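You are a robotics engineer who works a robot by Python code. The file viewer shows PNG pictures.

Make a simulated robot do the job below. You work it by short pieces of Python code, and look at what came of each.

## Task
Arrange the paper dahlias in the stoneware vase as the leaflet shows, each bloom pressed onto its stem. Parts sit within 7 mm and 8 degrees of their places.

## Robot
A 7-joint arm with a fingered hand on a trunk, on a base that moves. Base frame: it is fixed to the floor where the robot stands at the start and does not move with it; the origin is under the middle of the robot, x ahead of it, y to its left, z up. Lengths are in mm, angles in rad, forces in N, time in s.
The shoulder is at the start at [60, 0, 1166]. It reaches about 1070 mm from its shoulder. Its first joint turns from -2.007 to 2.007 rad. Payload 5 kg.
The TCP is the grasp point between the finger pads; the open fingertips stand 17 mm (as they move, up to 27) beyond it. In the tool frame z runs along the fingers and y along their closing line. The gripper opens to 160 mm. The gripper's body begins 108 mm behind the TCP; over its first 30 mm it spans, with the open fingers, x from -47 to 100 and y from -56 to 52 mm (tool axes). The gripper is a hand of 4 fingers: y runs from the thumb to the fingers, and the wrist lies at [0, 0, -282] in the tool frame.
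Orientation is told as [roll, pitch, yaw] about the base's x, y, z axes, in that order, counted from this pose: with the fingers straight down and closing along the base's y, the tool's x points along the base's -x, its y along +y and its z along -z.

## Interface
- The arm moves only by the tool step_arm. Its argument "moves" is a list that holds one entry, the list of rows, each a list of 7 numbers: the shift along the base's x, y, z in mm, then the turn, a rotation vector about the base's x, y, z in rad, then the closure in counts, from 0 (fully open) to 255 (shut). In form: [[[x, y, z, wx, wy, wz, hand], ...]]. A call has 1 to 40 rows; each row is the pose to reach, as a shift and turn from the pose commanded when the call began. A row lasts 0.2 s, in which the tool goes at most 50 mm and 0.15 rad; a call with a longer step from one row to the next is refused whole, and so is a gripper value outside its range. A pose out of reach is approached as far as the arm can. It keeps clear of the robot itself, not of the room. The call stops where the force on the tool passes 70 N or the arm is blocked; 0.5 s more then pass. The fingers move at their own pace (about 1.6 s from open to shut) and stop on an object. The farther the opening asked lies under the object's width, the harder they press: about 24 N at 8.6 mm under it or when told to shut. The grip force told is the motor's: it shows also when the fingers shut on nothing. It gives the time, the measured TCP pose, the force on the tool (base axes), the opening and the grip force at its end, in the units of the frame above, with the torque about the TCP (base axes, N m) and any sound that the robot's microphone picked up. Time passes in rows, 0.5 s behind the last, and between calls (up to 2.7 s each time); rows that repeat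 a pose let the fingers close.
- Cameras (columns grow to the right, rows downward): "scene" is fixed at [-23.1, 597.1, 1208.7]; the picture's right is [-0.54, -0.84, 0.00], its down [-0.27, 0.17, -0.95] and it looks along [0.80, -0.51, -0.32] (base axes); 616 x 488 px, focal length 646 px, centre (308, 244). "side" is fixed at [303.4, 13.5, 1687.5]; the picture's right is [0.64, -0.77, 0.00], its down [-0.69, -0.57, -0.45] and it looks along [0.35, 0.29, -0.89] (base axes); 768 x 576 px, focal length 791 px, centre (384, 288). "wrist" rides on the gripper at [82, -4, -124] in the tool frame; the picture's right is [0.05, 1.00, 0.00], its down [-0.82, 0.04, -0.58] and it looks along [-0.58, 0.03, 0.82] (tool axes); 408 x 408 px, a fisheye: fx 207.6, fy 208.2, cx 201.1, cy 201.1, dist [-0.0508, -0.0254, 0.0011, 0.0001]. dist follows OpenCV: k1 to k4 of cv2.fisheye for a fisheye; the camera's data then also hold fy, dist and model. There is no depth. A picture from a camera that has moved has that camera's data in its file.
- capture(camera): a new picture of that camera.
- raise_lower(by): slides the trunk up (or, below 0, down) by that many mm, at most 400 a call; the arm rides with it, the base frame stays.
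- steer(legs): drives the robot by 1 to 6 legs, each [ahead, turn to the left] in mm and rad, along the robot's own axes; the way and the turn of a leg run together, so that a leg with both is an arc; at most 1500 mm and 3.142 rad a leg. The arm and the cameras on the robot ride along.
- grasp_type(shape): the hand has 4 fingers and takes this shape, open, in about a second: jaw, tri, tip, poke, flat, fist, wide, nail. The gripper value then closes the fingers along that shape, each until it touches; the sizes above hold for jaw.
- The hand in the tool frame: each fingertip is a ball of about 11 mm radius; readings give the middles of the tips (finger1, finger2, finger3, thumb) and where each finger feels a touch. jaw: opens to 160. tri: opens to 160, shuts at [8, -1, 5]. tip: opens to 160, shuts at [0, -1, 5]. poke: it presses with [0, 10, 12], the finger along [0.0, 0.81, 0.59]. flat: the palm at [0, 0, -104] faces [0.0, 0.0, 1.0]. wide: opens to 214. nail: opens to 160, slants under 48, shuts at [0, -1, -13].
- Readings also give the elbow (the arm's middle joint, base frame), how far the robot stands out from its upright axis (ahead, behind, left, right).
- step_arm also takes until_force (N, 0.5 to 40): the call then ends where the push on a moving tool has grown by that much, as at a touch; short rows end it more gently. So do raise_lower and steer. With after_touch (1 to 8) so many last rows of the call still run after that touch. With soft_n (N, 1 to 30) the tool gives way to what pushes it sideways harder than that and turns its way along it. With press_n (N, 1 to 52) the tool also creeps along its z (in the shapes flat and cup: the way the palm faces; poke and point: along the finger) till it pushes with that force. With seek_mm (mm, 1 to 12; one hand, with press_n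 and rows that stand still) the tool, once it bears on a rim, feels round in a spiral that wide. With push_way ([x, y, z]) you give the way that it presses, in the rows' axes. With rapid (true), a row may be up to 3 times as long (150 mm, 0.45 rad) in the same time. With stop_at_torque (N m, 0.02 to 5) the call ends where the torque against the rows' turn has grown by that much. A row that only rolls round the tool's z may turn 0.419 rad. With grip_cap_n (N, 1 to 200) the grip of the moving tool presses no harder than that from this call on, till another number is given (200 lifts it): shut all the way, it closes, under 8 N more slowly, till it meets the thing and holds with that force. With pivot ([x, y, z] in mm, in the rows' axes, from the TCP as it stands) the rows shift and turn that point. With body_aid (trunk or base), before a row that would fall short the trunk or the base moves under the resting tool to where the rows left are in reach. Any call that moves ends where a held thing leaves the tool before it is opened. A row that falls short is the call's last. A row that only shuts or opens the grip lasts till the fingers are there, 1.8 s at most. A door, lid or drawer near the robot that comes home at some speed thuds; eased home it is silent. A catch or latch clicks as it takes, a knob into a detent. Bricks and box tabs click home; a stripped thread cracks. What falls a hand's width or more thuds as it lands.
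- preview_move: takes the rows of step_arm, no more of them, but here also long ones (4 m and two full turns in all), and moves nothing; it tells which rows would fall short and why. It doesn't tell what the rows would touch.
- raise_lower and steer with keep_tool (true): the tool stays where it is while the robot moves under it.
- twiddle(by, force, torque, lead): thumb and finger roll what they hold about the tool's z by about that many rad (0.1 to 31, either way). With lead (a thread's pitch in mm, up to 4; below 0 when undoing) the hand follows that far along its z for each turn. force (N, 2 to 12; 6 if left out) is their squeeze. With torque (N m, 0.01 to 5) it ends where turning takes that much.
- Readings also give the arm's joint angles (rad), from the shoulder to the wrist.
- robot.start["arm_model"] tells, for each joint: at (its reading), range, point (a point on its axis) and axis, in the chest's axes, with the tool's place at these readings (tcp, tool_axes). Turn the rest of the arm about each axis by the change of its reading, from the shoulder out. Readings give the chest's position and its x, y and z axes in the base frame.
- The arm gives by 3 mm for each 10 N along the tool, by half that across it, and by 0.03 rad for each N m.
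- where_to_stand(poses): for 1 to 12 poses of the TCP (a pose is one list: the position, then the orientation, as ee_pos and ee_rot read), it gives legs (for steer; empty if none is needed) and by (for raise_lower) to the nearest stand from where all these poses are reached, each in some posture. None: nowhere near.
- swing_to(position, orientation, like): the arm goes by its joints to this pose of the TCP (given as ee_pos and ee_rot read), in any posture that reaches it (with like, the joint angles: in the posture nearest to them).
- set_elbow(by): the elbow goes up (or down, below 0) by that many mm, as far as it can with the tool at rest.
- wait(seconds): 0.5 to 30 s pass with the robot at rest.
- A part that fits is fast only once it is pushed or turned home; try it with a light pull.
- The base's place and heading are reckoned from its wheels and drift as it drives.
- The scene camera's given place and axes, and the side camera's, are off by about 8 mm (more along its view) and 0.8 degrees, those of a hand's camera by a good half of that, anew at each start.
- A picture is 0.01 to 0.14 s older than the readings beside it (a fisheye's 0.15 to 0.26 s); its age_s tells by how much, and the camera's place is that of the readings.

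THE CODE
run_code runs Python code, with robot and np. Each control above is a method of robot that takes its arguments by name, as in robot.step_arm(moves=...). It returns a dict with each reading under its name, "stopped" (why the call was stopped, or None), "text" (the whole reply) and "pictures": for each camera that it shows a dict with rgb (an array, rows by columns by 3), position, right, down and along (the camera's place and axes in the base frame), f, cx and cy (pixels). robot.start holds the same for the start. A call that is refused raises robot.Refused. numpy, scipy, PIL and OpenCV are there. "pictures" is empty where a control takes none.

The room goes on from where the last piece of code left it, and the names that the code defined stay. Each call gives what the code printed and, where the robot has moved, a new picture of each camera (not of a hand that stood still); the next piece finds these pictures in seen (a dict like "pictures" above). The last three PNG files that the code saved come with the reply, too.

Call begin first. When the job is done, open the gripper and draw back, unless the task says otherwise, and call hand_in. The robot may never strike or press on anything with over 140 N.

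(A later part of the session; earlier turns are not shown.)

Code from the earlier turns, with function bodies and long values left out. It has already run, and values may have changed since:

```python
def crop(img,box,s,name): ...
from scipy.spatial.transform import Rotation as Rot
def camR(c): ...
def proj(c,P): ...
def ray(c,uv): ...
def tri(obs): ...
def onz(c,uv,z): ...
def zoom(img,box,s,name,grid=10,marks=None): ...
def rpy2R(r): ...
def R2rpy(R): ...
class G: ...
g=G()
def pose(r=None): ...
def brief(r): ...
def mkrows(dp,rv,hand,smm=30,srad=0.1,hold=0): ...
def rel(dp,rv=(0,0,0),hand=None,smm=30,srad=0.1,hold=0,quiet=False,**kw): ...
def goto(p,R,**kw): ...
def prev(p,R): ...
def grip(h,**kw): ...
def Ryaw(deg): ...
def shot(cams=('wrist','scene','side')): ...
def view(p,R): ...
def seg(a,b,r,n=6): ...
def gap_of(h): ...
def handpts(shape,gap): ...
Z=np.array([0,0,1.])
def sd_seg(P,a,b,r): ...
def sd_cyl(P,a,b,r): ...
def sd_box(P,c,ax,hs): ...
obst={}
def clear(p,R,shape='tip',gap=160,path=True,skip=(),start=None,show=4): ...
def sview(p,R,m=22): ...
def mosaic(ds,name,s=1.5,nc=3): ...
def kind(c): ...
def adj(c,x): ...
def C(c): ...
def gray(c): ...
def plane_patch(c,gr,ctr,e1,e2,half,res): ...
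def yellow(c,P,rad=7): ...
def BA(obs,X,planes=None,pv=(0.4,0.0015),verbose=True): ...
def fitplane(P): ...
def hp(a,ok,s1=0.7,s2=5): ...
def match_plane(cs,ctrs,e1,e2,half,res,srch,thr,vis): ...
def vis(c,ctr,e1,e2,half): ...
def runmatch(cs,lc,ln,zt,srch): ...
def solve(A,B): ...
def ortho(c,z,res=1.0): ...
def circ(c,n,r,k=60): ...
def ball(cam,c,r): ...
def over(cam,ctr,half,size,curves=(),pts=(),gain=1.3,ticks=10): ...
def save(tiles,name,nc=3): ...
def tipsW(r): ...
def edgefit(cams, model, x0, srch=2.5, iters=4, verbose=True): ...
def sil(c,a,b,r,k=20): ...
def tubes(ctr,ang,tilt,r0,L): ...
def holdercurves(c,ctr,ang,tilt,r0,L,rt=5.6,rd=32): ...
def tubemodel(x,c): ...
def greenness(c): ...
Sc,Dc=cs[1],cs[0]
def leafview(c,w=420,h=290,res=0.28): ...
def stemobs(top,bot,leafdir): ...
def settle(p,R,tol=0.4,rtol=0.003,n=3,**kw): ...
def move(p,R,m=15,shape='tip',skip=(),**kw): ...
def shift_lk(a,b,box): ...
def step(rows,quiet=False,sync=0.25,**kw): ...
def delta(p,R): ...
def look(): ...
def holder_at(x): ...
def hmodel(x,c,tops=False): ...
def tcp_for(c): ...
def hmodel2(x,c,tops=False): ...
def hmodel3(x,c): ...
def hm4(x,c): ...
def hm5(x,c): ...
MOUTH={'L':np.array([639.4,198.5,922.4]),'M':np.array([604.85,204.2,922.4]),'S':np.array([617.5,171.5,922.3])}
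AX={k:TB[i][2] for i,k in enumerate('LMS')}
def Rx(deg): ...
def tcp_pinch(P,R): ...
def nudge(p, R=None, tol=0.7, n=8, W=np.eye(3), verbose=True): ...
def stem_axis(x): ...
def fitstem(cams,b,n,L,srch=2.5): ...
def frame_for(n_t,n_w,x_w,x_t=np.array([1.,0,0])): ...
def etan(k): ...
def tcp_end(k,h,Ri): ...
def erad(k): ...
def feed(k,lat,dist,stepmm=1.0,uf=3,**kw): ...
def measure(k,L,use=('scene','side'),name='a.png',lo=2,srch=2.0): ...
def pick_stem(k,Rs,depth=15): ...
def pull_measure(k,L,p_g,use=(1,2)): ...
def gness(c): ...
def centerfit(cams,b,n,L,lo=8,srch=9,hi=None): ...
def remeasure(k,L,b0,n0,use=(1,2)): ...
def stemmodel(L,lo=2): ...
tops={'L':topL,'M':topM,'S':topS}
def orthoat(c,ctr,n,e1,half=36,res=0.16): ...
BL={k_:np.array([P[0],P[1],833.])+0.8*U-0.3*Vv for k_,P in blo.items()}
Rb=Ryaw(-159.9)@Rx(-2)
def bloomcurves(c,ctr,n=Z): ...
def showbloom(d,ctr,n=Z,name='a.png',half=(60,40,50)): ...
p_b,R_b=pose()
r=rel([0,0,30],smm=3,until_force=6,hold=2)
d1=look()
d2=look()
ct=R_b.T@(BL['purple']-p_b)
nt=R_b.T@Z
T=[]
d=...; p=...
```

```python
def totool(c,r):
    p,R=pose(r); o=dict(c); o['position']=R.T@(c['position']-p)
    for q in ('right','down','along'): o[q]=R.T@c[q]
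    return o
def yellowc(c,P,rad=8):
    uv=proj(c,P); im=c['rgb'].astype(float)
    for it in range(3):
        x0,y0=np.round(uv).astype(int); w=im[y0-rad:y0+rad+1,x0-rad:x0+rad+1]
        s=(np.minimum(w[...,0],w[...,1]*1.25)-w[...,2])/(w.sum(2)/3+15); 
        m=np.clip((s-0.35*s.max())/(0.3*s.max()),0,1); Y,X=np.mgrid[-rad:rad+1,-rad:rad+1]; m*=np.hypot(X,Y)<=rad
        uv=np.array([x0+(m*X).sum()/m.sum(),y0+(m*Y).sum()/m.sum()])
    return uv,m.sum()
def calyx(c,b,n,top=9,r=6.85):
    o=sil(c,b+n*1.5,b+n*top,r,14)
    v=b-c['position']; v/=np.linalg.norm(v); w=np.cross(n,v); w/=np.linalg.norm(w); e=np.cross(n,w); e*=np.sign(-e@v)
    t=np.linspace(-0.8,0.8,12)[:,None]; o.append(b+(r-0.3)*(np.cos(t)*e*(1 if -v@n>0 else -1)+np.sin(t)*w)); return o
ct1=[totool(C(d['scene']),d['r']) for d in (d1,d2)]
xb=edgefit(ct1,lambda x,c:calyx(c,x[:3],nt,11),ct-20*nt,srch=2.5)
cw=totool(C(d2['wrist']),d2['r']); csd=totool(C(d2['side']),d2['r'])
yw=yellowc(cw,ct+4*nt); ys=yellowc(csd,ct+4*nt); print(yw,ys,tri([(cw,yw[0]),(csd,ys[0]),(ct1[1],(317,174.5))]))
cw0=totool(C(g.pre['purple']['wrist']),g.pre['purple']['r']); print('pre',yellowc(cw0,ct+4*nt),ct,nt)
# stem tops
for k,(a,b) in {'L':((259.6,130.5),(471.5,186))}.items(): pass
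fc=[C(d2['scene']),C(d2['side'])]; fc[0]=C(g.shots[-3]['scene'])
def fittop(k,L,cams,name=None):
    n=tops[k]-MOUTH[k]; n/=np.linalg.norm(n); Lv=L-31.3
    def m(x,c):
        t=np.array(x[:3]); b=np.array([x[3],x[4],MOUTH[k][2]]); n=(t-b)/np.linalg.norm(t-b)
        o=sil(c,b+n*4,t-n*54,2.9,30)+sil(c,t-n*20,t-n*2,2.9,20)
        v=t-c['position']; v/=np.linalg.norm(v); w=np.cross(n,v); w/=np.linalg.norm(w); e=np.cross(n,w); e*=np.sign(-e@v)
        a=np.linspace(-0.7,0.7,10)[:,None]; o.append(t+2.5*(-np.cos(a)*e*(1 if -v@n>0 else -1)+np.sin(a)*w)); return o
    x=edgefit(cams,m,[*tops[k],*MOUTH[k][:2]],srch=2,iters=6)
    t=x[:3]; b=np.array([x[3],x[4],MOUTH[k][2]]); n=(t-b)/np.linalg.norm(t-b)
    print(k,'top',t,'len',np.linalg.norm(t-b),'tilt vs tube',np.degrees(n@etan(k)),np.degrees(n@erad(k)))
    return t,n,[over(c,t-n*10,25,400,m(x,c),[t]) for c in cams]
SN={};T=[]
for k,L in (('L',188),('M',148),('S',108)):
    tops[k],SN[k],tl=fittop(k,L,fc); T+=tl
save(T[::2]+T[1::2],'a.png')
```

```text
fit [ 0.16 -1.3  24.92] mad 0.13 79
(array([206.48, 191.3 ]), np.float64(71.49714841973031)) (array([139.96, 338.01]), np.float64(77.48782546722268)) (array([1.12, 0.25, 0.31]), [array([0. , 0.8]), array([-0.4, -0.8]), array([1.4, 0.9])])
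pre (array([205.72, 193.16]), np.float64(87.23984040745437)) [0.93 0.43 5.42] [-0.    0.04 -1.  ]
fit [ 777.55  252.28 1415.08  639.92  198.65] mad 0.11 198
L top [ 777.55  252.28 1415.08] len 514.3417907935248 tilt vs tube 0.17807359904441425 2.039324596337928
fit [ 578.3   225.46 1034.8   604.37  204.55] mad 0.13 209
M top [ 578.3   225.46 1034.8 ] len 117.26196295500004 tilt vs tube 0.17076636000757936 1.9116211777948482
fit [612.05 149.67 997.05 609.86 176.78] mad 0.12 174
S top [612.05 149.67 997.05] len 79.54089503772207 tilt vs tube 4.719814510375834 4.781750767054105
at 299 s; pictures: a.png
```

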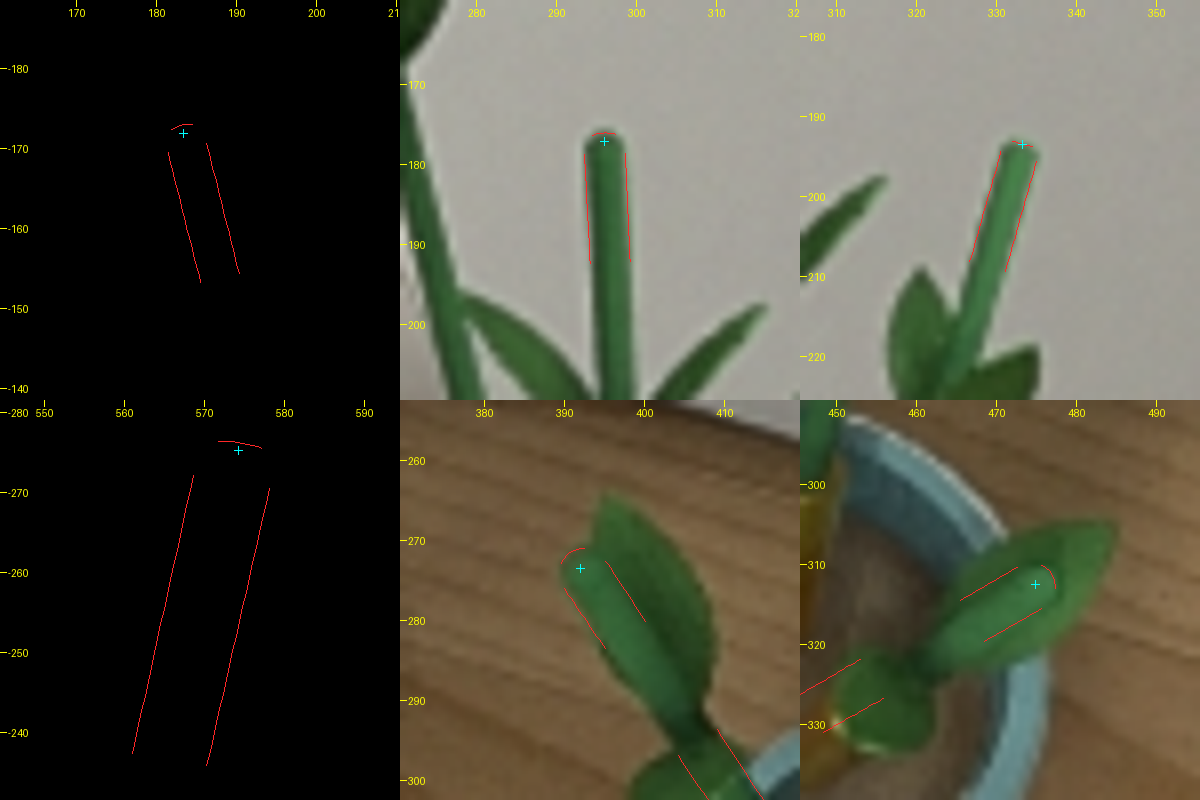

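```python
def fittop(k,t0,cams):
    b=MOUTH[k]+erad(k)*0.5
    def m(x,c):
        t=np.array(x[:3]); n=(t-b)/np.linalg.norm(t-b)
        o=sil(c,t-n*20,t-n*2,2.9,20)
        if k!='S' or kind(c)=='scene': o+=sil(c,b+n*4,t-n*54,2.9,20)
        v=t-c['position']; v/=np.linalg.norm(v); w=np.cross(n,v); w/=np.linalg.norm(w); e=np.cross(n,w); e*=np.sign(-e@v)
        a=np.linspace(-0.7,0.7,10)[:,None]; o.append(t+2.5*(-np.cos(a)*e*(1 if -v@n>0 else -1)+np.sin(a)*w)); return o
    x=edgefit(cams,m,t0,srch=2,iters=6,verbose=False)
    t=x[:3]; n=(t-b)/np.linalg.norm(t-b)
    print(k,'top',t,'len',np.linalg.norm(t-b),'tilt vs tube',np.degrees(n@etan(k)),np.degrees(n@erad(k)))
    return t,n,[over(c,t-n*10,25,400,m(x,c),[t]) for c in cams]
T=[]
for k,t0 in (('L',MOUTH['L']+AX['L']*157+erad('L')*6),('M',[578.3,225.46,1034.8]),('S',[612.05,149.67,997.05])):
    tops[k],SN[k],tl=fittop(k,t0,fc); T+=tl
    obst['stem'+k]=stemobs(tops[k],MOUTH[k],etan(k))
save(T[::2]+T[1::2],'a.png')
```

```text
L top [ 682.08  214.95 1073.24] len 157.605956680516 tilt vs tube 0.11745612402687096 2.0381053488107064
M top [ 578.27  225.47 1034.81] len 117.43467962495704 tilt vs tube 0.19500606164304843 1.955712115011781
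S top [612.04 149.64 996.77] len 77.78600340358321 tilt vs tube -1.3553940251591876 1.7621226675119217
at 299 s; pictures: a.png
```

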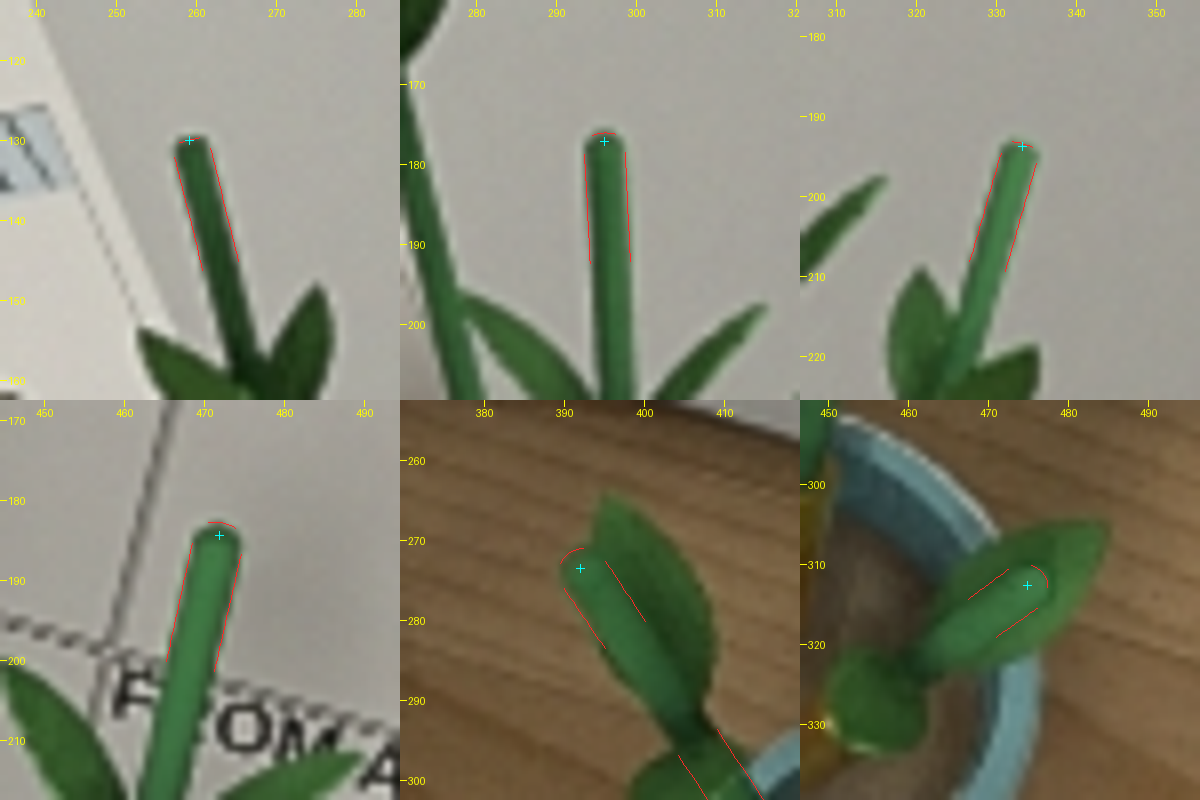

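```python
# petal tip model in the bloom frame (origin: rim centre, z up, x towards the hand camera)
def tipsmodel():
    a=np.radians(np.arange(12)*30.); o=np.stack([27.3*np.cos(a),27.3*np.sin(a),0*a-0.5],1)
    a=a+np.radians(15); m=np.stack([22.3*np.cos(a),22.3*np.sin(a),0*a+6.3],1); return o,m
def bframe(n,x=np.array([1.,0,0])):
    n=n/np.linalg.norm(n); x=x-(x@n)*n; x/=np.linalg.norm(x); return np.stack([x,np.cross(n,x),n],1)
Fb=bframe(nt); o_,m_=tipsmodel()
T=[over(c,ct,42,700,[],list(ct+np.vstack([o_,m_,[[0,0,4]]])@Fb.T),gain=1.8) for c in (cw0,cw)]
save(T,'a.png',2)
```

```text
at 299 s; pictures: a.png
```

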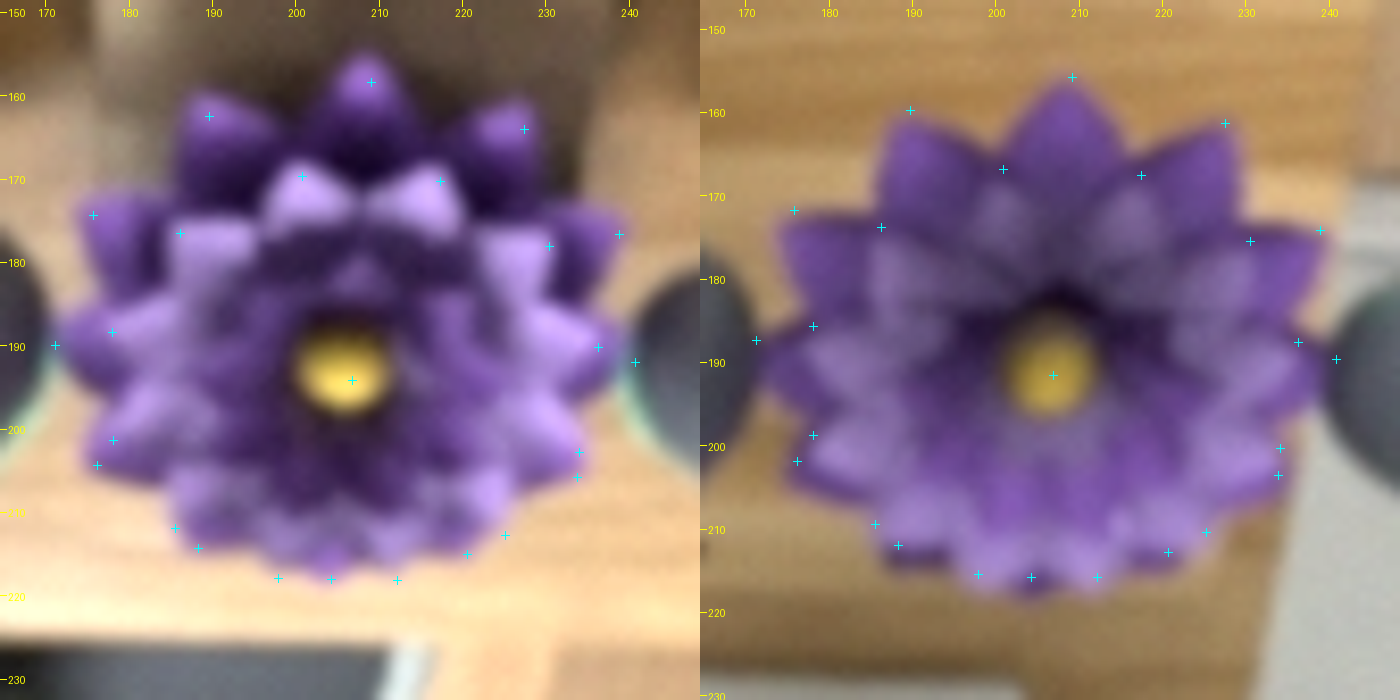

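```python
ws=[totool(C(s['wrist']),s['r']) for s in g.shots if 'wrist' in s]
CW=dict(ws[-1]); CW['position']=np.mean([w['position'] for w in ws],0); Rm=Rot.from_matrix([camR(w) for w in ws]).mean().as_matrix(); CW['right'],CW['down'],CW['along']=Rm
print(CW['position'],np.std([w['position'] for w in ws],0))
def WT(d): o=dict(CW); o['rgb']=d['wrist']['rgb']; return o
g.cb=np.array([0.6,-1.1,25.0]); g.cn=np.array([0.005,0.04,-1]); g.cn/=np.linalg.norm(g.cn)
k='L'; Ri=frame_for(g.cn,SN[k],-erad(k)); print(np.degrees(R2rpy(Ri)))
def tcp_b(k,h,Ri): return tops[k]+SN[k]*h-Ri@g.cb
print(clear(tcp_b(k,-18,Ri),Ri,gap=56,path=False))
move((450,300,1170),Ryaw(20)@Rx(-2))
r=prev(tcp_b(k,30,Ri),Ri)
```

```text
[  85.61   -7.42 -131.08] [0.81 0.77 0.81]
[ 2.17 16.97 20.66]
clear [('stemL', (19.7, 'thumb', 1.0)), ('stemM', (84.3, 'f0', 1.0)), ('stemS', (105.3, 'thumb', 1.0)), ('leaflet', (145.8, 'idle-30', 1.0))]
19.7
clear [('stemM', (169.6, 'thumb', 0.92)), ('stemL', (225.6, 'thumb', 1.0)), ('stemS', (244.5, 'thumb', 0.79))]
t 300.5 pos [450.6, 299.5, 1170.4] rot [0.034, 0.001, 0.35] F [-0.3, 0.0, -0.3] T [-0.04, -0.01, -0.01] gap 52.0 gf 9.4 stop None
would fall short: row 6 (row 6: the arm is stretched; short by 4.0 mm and 0.0 rad; the last pose is in reach with the trunk moved by 50.0 mm; with body_aid the robot looks for a place from which the rows are in reach)
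fingertips at the last pose, as now bent (base frame): [[636.0, 300.0, 1133.0], [683.0, 254.0, 1122.0], [690.0, 320.0, 1117.0], [709.0, 184.0, 1121.0]]
at 300 s; pictures: scene, wrist, side
```

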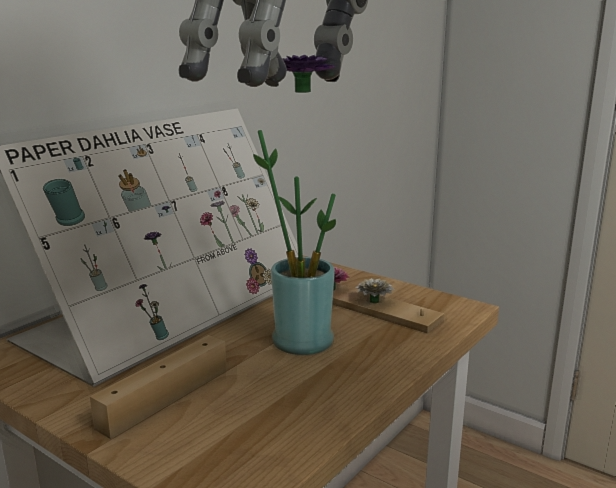

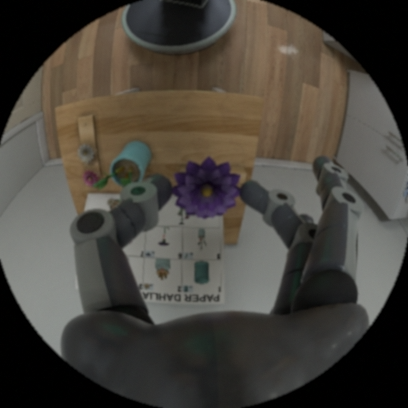

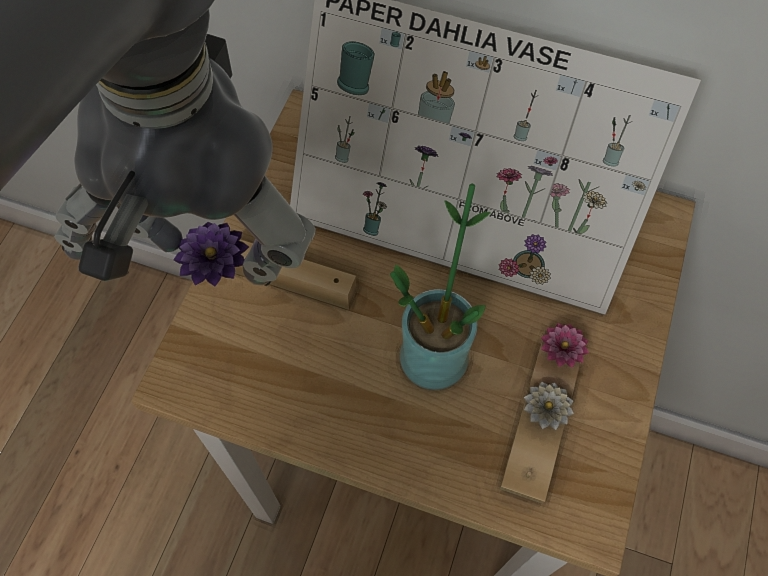

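```python
move((620,250,1160),Ryaw(20.7)@Rx(-2))
r=robot.raise_lower(by=90,keep_tool=True); g.last=r; brief(r); print(r['elbow'],r['chest position'])
g.cp,g.cR=pose()
r=prev(tcp_b(k,30,Ri),Ri)
move(tcp_b(k,30,Ri),Ri,smm=15,srad=0.06)
move(tcp_b(k,12,Ri),Ri,smm=6,hold=2)
d=look(); p,R=pose(); print(g.last['elbow'],g.last['joint angles'])
def showb2(d,b,n,k,name='a.png',half=(55,32,48)):
    cams=[C(d[q]) for q in ('wrist','scene','side')]
    save([over(c,b+n*8,hf,480,bloomcurves(c,b+19.5*n,n)+sil(c,tops[k]-SN[k]*70,tops[k],3),[b+23.5*n,tops[k]],gain=1.5) for c,hf in zip(cams,half)],name)
showb2(d,p+R@g.cb,R@g.cn,k)
```

```text
clear [('stemL', (84.1, 'thumb', 1.0)), ('stemM', (111.4, 'thumb', 0.75)), ('stemS', (162.5, 'thumb', 1.0))]
t 302.8 pos [621.3, 248.9, 1159.5] rot [0.037, -0.001, 0.358] F [0.2, -0.1, -0.4] T [-0.01, -0.01, 0.01] gap 52.0 gf 9.3 stop None
t 304.9 pos [620.8, 248.9, 1158.9] rot [0.037, -0.001, 0.358] F [-0.7, 0.4, -0.6] T [0.0, 0.01, 0.0] gap 52.0 gf 9.0 stop None
[248.2, 182.2, 1542.9] [-0.5, -1.5, 1257.7]
every row is in reach
fingertips at the last pose, as now bent (base frame): [[636.0, 300.0, 1134.0], [683.0, 255.0, 1122.0], [690.0, 320.0, 1117.0], [709.0, 184.0, 1121.0]]
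clear [('stemL', (44.5, 'thumb', 0.88)), ('stemM', (116.6, 'f0', 0.42)), ('stemS', (147.5, 'thumb', 0.75))]
t 306.6 pos [695.3, 221.3, 1126.5] rot [0.037, 0.292, 0.361] F [-0.2, -0.6, 0.7] T [0.01, 0.05, 0.0] gap 52.1 gf 8.8 stop None
clear [('stemL', (30.2, 'f0', 1.0)), ('stemM', (112.0, 'f0', 1.0)), ('stemS', (132.2, 'thumb', 1.0))]
t 308.3 pos [693.5, 219.4, 1109.6] rot [0.034, 0.299, 0.362] F [0.0, 0.0, -0.4] T [0.03, 0.03, -0.02] gap 52.3 gf 8.8 stop None
[388.0, 162.7, 1399.4] [-0.513, 1.122, -0.59, 0.679, -0.25, 2.159, -2.525]
at 309 s; pictures: scene, wrist, side, a.png
```

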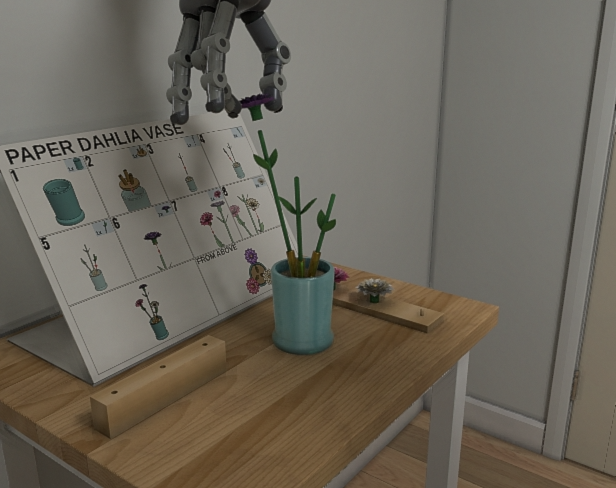

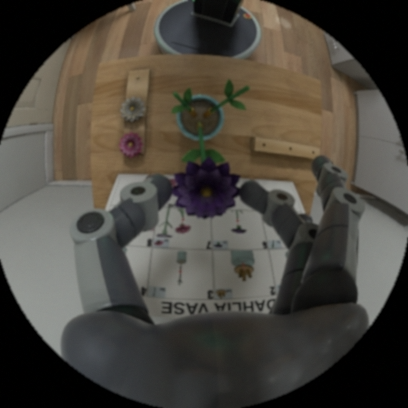

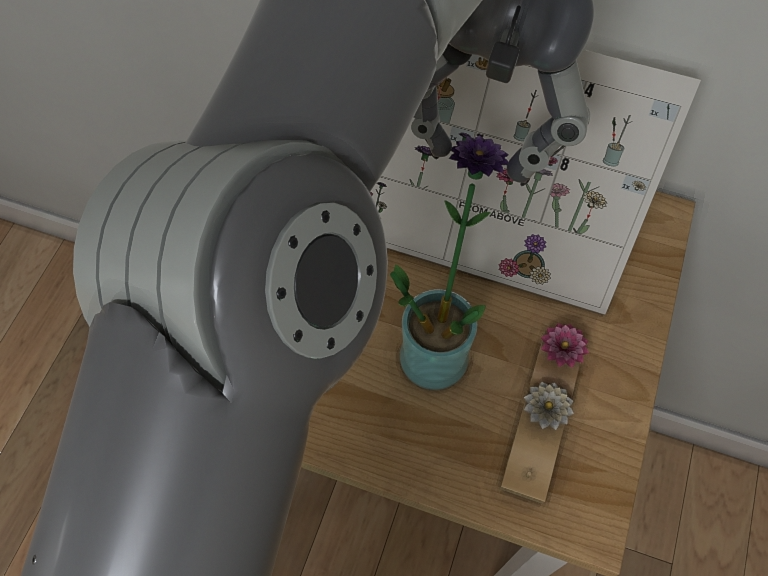

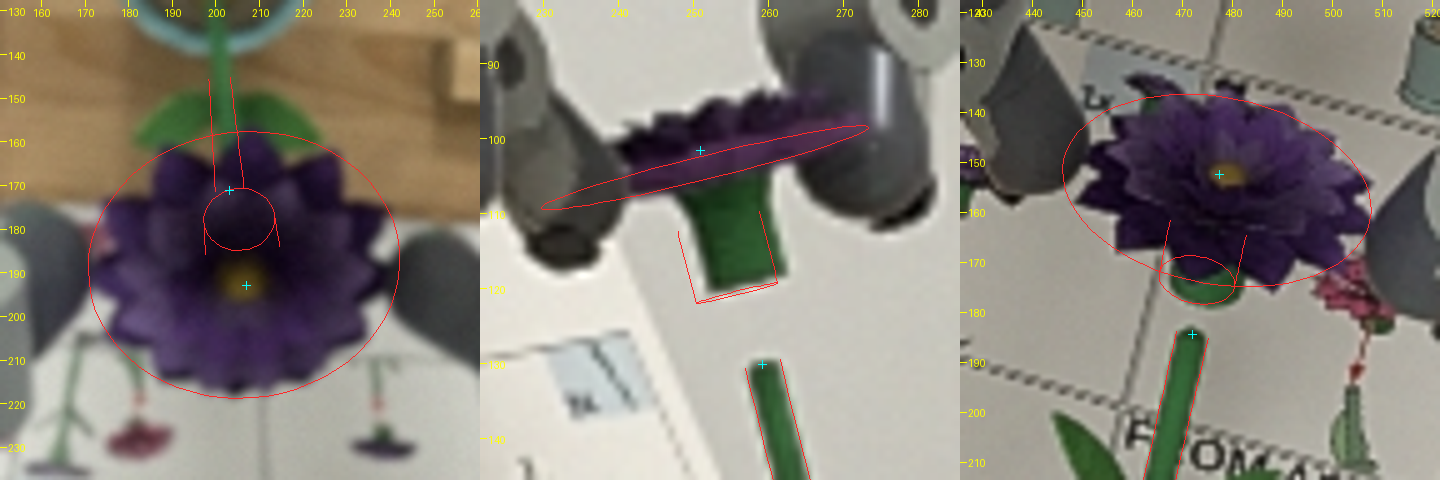

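```python
def measureb(k,name='a.png',side=True,srch=2.5,verbose=True):
    d=look(); p,R=pose(); cams={q:C(d[q]) for q in ('wrist','scene','side')}
    b0,n=p+R@g.cb,R@g.cn
    def m(x,c):
        b=np.array(x[:3])
        if kind(c)=='scene': return calyx(c,b,n,10)
        v=b-c['position']; v/=np.linalg.norm(v); w=np.cross(n,v); w/=np.linalg.norm(w); e=np.cross(n,w); e*=np.sign(-e@v)
        t=np.concatenate([np.linspace(-1.3,-0.55,8)])[:,None]
        return [b+6.6*(np.cos(t)*e+s*np.sin(t)*w) for s in(1,-1)]
    b=edgefit([cams['scene']]+([cams['side']] if side else []),m,b0,srch=srch,iters=6,verbose=False)
    ys,_=yellowc(cams['side'],b+24*n,rad=7); e=ys-proj(cams['side'],b+24*n)
    h=(b-tops[k])@SN[k]; off=b-tops[k]-h*SN[k]; o0=b0-tops[k]-((b0-tops[k])@SN[k])*SN[k]
    print('h %.1f off(tan,rad) %.2f %.2f | by pose %.1f %.2f %.2f | yellow res'%(h,off@etan(k),off@erad(k),(b0-tops[k])@SN[k],o0@etan(k),o0@erad(k)),e,'tool',R.T@(b-p))
    if name: save([over(c,b+n*6,hf,480,(m(b,c) if kind(c)!='wrist' else [])+sil(c,tops[k]-SN[k]*70,tops[k],3),[b+24*n,tops[k]],gain=1.5) for c,hf in zip(cams.values(),(50,24,30))],name)
    return h,off,b,n
h,off,b,n=measureb('L',name='b.png')
rel(-off-SN[k]*(h-4),smm=4,hold=1)
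h,off,b,n=measureb('L')
```

```text
h 13.1 off(tan,rad) -0.16 -1.11 | by pose 12.8 1.54 0.44 | yellow res [ 0.22 -0.73] tool [ 2.16 -2.78 24.6 ]
t 310.4 pos [692.2, 218.4, 1099.9] rot [0.033, 0.299, 0.361] F [-0.1, 0.5, -0.7] T [0.0, 0.03, -0.03] gap 52.3 gf 9.1 stop None
h 4.1 off(tan,rad) -0.75 0.42 | by pose 3.8 -0.72 1.70 | yellow res [ 0.14 -0.59] tool [ 1.88 -1.12 24.64]
at 311 s; pictures: scene, wrist, side, b.png, a.png
```

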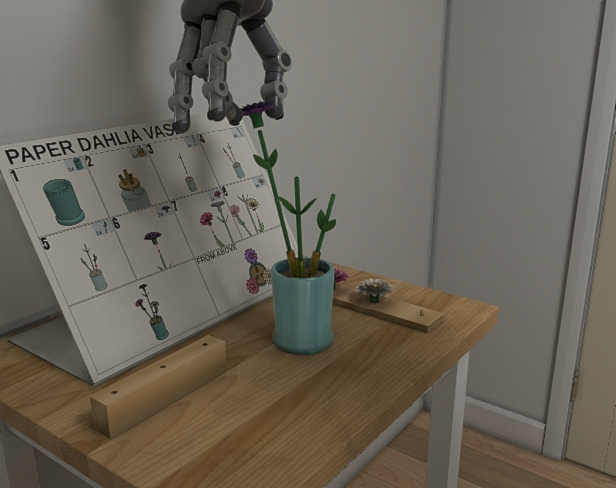

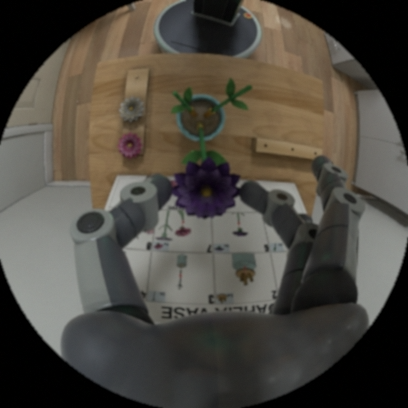

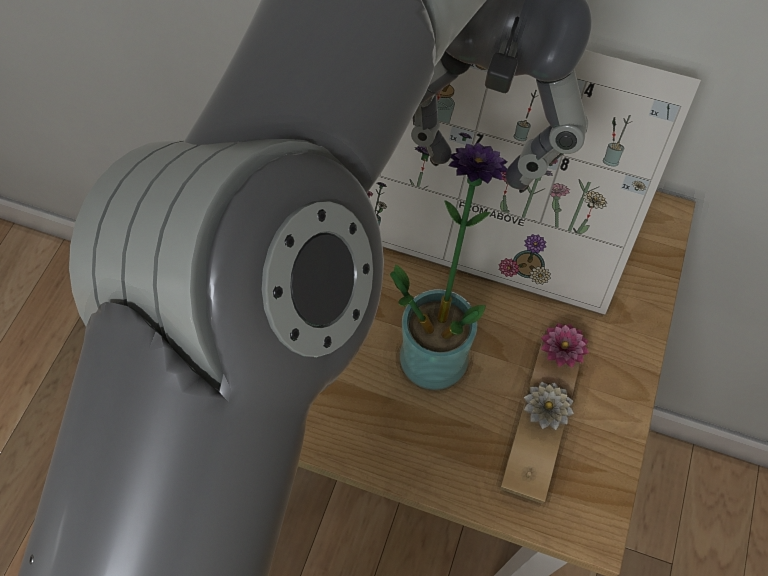

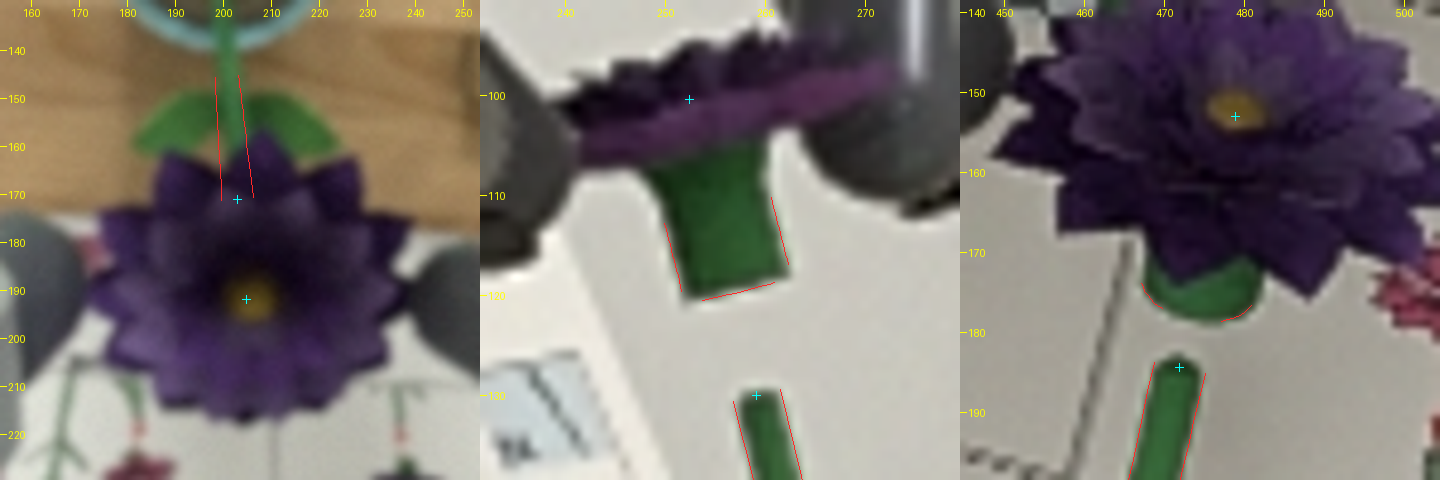

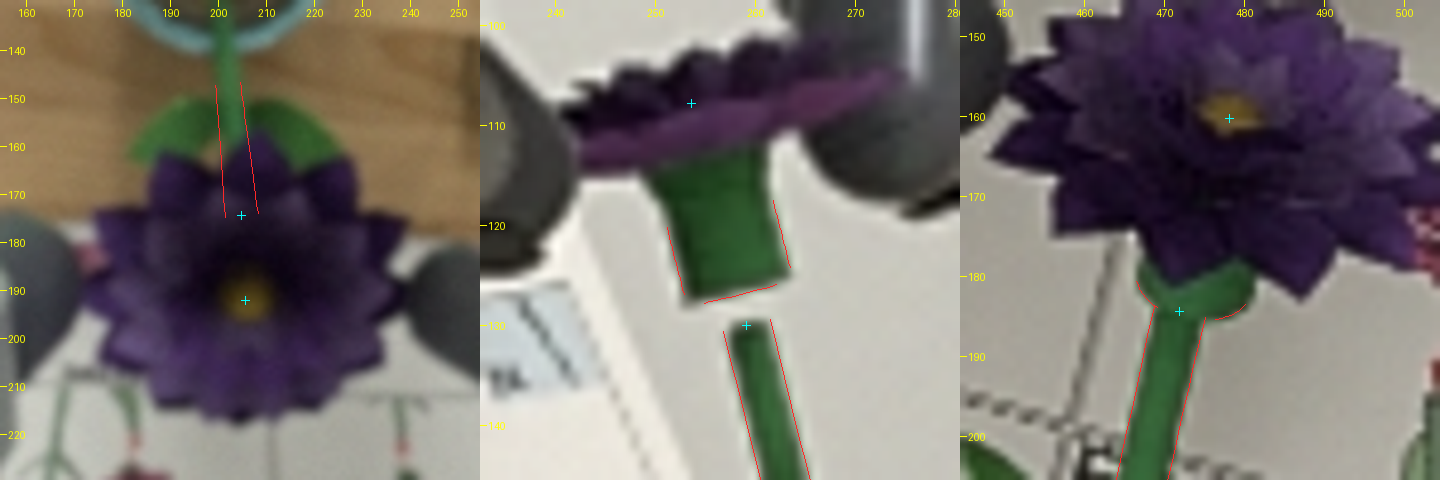

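```python
def feedb(k,lat,dist,stepmm=1.0,uf=3,**kw):
    nrow=int(np.ceil(dist/stepmm)); rows=[[*(lat-SN[k]*dist*i/nrow),0,0,0,g.hand] for i in range(1,nrow+1)]
    r=step(rows,until_force=uf,**kw); print(r['fingertips'][1],r['fingertips'][3],r.get('touch'),[l for l in r['text'].split('\n') if 'sound' in l or 'click' in l]); return r
g.cb=np.array([1.9,-1.6,24.6])
r=feedb('L',-0.6*off-0.4*erad('L'),10)
h,off,b,n=measureb('L'); brief(g.last)
```

```text
t 313.2 pos [688.3, 218.3, 1091.0] rot [0.033, 0.299, 0.361] F [0.4, 0.1, 0.4] T [0.01, 0.0, -0.03] gap 52.3 gf 9.1 stop None
[0.1, 36.4, 6.3] [0.1, -38.9, 4.7] [None, [1.2, 29.0, 6.3], None, [0.7, -28.9, 2.0]] []
h -5.4 off(tan,rad) 0.52 -0.01 | by pose -5.4 0.11 -0.69 | yellow res [ 0.19 -0.71] tool [ 1.22 -1.19 24.62]
t 313.8 pos [688.2, 218.2, 1091.3] rot [0.033, 0.299, 0.361] F [0.3, -0.4, -0.5] T [0.02, 0.01, -0.04] gap 52.3 gf 8.6 stop None
at 314 s; pictures: scene, wrist, side, a.png
```

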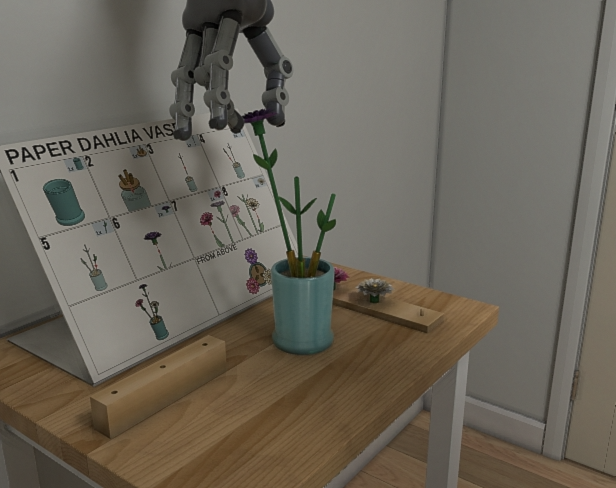

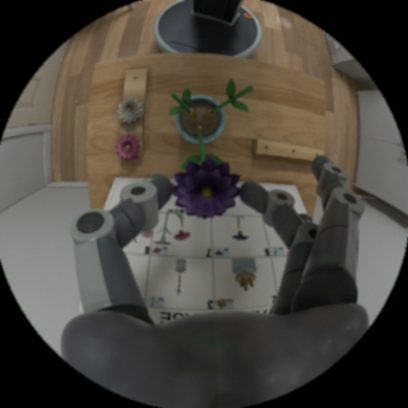

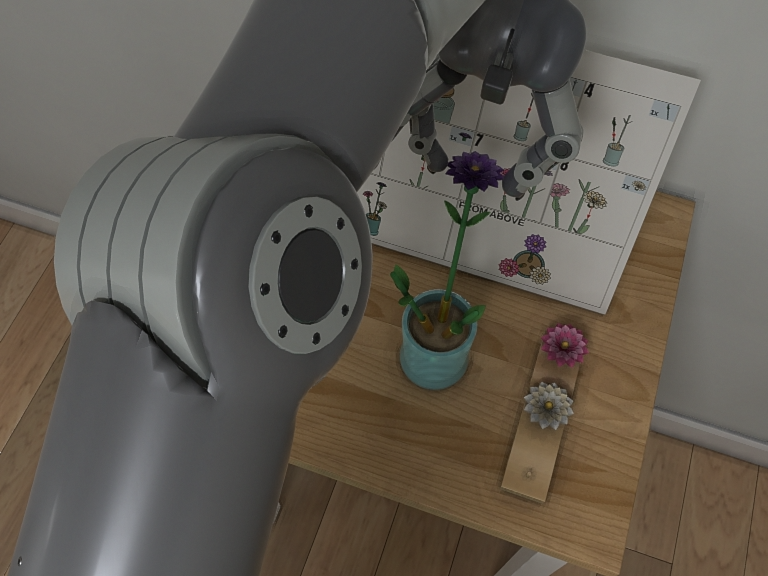

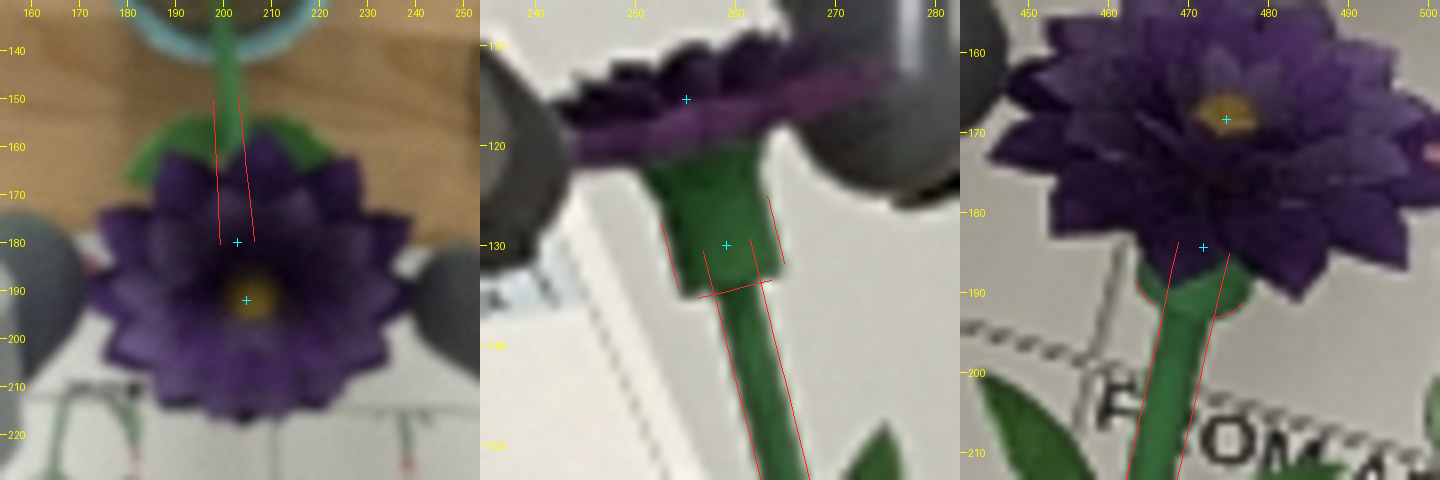

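```python
r=feedb('L',-0.5*erad('L'),16,stepmm=0.5,uf=5); print(r['text'])
h,off,b,n=measureb('L'); brief(g.last)
```

```text
t 318.6 pos [685.3, 217.8, 1084.4] rot [0.036, 0.299, 0.361] F [-0.6, -0.2, 1.8] T [0.01, 0.0, 0.01] gap 52.8 gf 9.2 stop stopped in row 21: the force on the tool changed by as much as was asked; the commanded pose now lies on the row's line, as far along as the tool got
[0.1, 36.4, 6.3] [0.1, -38.9, 4.7] [None, [1.6, 27.8, 5.4], None, [2.0, -29.4, 2.5]] []
time_s: 318.6
ee_pos: [685.3, 217.8, 1084.4]
ee_rot: [0.036, 0.299, 0.361]
force: [-0.6, -0.2, 1.8]
torque: [0.01, 0.0, 0.01]
finger_gap: 52.8
grasp_force: 9.2
shape: tip
fingertips: [[30.2, 93.5, 5.0], [0.1, 36.4, 6.3], [-29.8, 95.6, 5.5], [0.1, -38.9, 4.7]]
touch: [-, [1.6, 27.8, 5.4], -, [2.0, -29.4, 2.5]]
joint angles: [-0.548, 1.114, -0.613, 0.782, -0.168, 2.046, -2.489]
elbow: [381.2, 169.3, 1402.3]
joints allow a turn about the tool's z of: [6.283, -0.698]
trunk travel left (down, up): [-868.0, 122.0]
robot x, y, heading: [2.4, 1.8, -0.001]
stands out: [834.0, 302.0, 345.0, 345.0]
chest position: [0.3, 0.0, 1259.5]
chest axes: [[1.0, 0.0, 0.0001], [0.0, 1.0, -0.0002], [-0.0001, 0.0002, 1.0]]
heard: snap
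stopped in row 21: the force on the tool changed by as much as was asked; the commanded pose now lies on the row's line, as far along as the tool got
h -11.7 off(tan,rad) 0.24 -0.87 | by pose -12.9 0.72 -1.36 | yellow res [ 0.18 -0.38] tool [ 1.42 -2.03 23.44]
t 319.1 pos [685.4, 217.7, 1084.3] rot [0.036, 0.299, 0.361] F [0.4, 1.0, 1.8] T [0.01, -0.02, -0.02] gap 52.8 gf 9.2 stop None
at 319 s; pictures: scene, wrist, side, a.png
```

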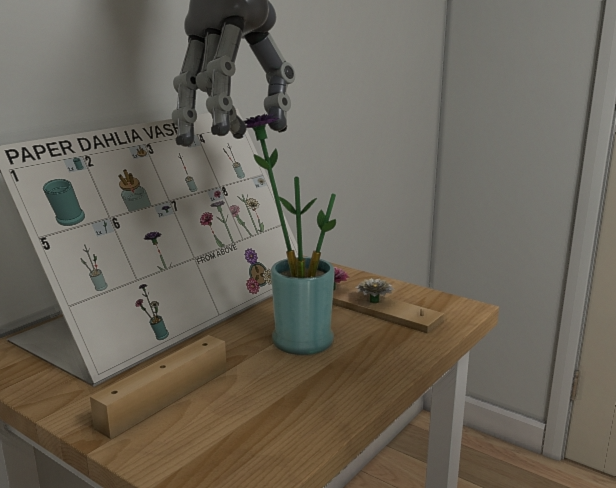

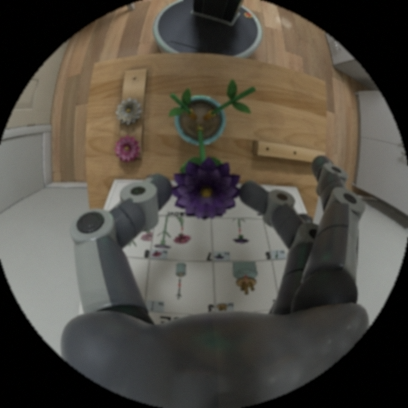

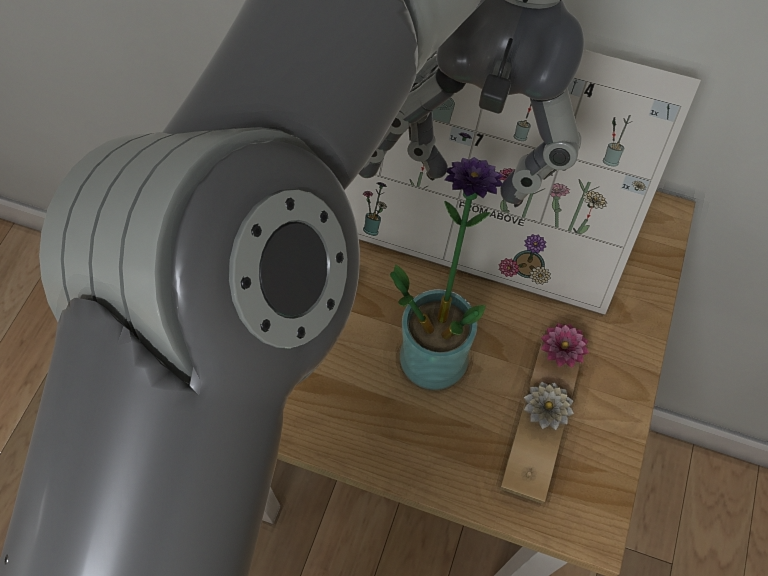

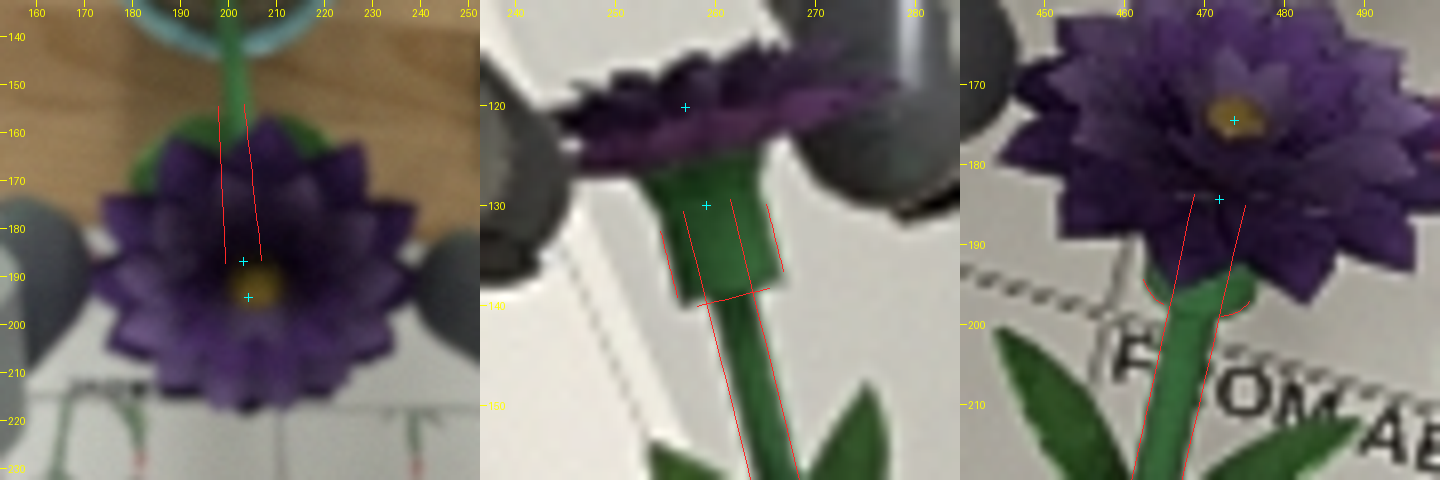

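```python
def heard(r): return [l for l in r['text'].split('\n') if l.startswith('heard')]
r=feedb('L',np.zeros(3),6,stepmm=0.5,uf=7); print(heard(r))
h,off,b,n=measureb('L',name=None); dA=g.shots[-1]
r=rel(SN['L']*6,smm=1.5,hold=1); print(heard(r))
h,off,b,n=measureb('L',name=None); dB=g.shots[-1]
print('leaf shift px',shift_lk(dA['scene']['rgb'],dB['scene']['rgb'],(250,150,282,172)))
save([over(C(d['scene']),tops['L']-Z*20,40,500,[],[tops['L']]) for d in (dA,dB)],'a.png',2)
```

```text
t 322.5 pos [684.1, 216.4, 1077.7] rot [0.032, 0.301, 0.362] F [0.0, -0.2, 0.5] T [-0.03, 0.01, -0.01] gap 33.7 gf 0.1 stop stopped in row 12: the held thing left the tool; the commanded pose is now the measured one
[0.0, 28.0, 7.5] [0.1, -29.9, 3.3] None []
[]
h -23.1 off(tan,rad) 1.76 -3.60 | by pose -19.8 -0.23 -1.12 | yellow res [ 0.71 -9.56] tool [ 4.34  0.28 28.  ]
t 324.7 pos [685.1, 217.0, 1081.6] rot [0.032, 0.301, 0.362] F [0.7, 0.3, -0.2] T [-0.02, -0.01, 0.01] gap 33.9 gf 0.0 stop None
[]
h -15.5 off(tan,rad) -0.53 -2.34 | by pose -15.6 0.07 -1.14 | yellow res [-2.99 -6.68] tool [ 3.11 -2.19 24.45]
leaf shift px [-0.65 -3.74]
at 325 s; pictures: scene, wrist, side, a.png
```

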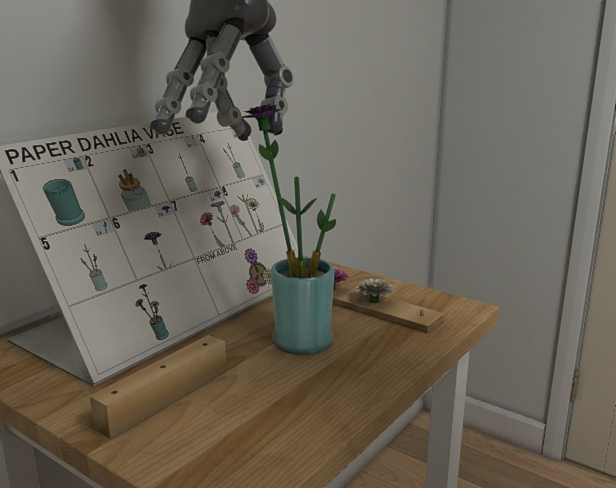

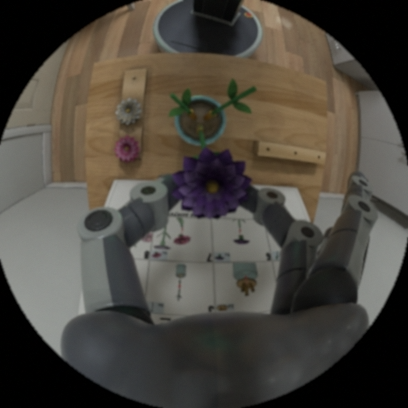

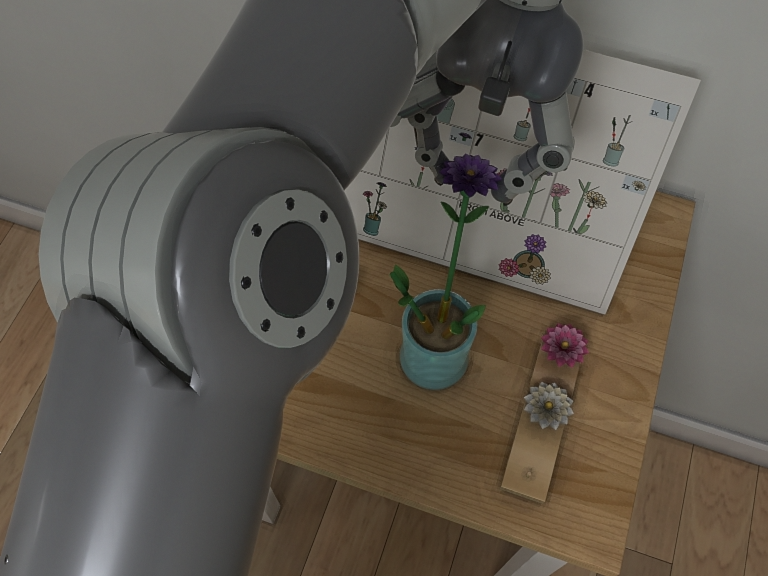

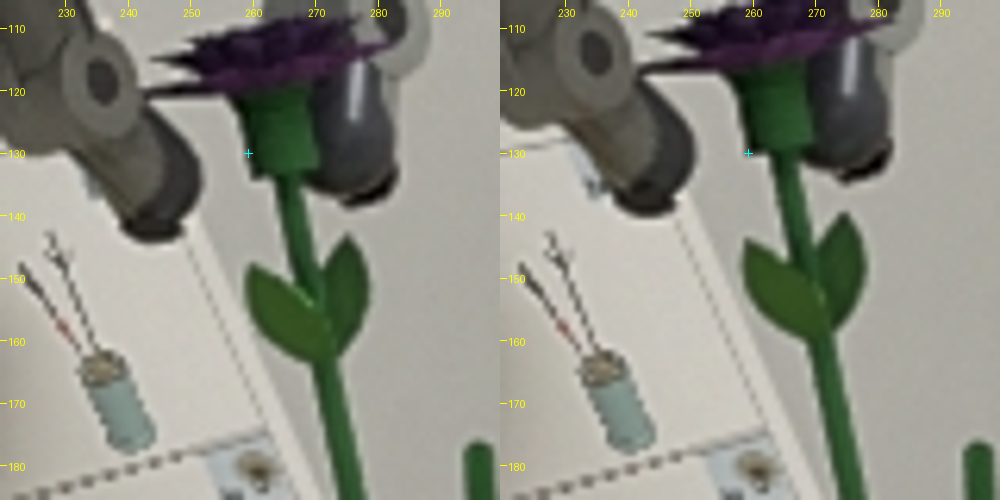

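```python
rel(-SN['L']*8,smm=1.5,hold=1)
rows=[[0,0,0,0,0,0,h_] for h_ in (195,190,185,180,175,170,165,160,150,140,135,135)]
r=step(rows); print(heard(r),r['fingertips'],r.get('touch'))
d=look()
save([over(C(d[q]),tops['L']-Z*10,hf,480,sil(C(d[q]),MOUTH['L'],tops['L'],3),[tops['L']],gain=1.5) for q,hf in (('wrist',60),('scene',45),('side',55))],'a.png')
```

```text
t 326.7 pos [683.6, 216.1, 1077.7] rot [0.032, 0.301, 0.362] F [-0.3, 0.1, 0.7] T [-0.02, -0.02, 0.02] gap 33.9 gf 0.1 stop None
t 331.3 pos [683.7, 216.1, 1077.6] rot [0.032, 0.301, 0.362] F [0.1, -0.4, -0.5] T [-0.02, 0.03, 0.0] gap 74.7 gf 0.1 stop None
[] [[29.7, 124.9, -14.9], [-0.5, 48.2, 7.5], [-29.7, 124.9, -14.9], [-0.4, -50.2, 3.9]] None
at 332 s; pictures: scene, wrist, side, a.png
```

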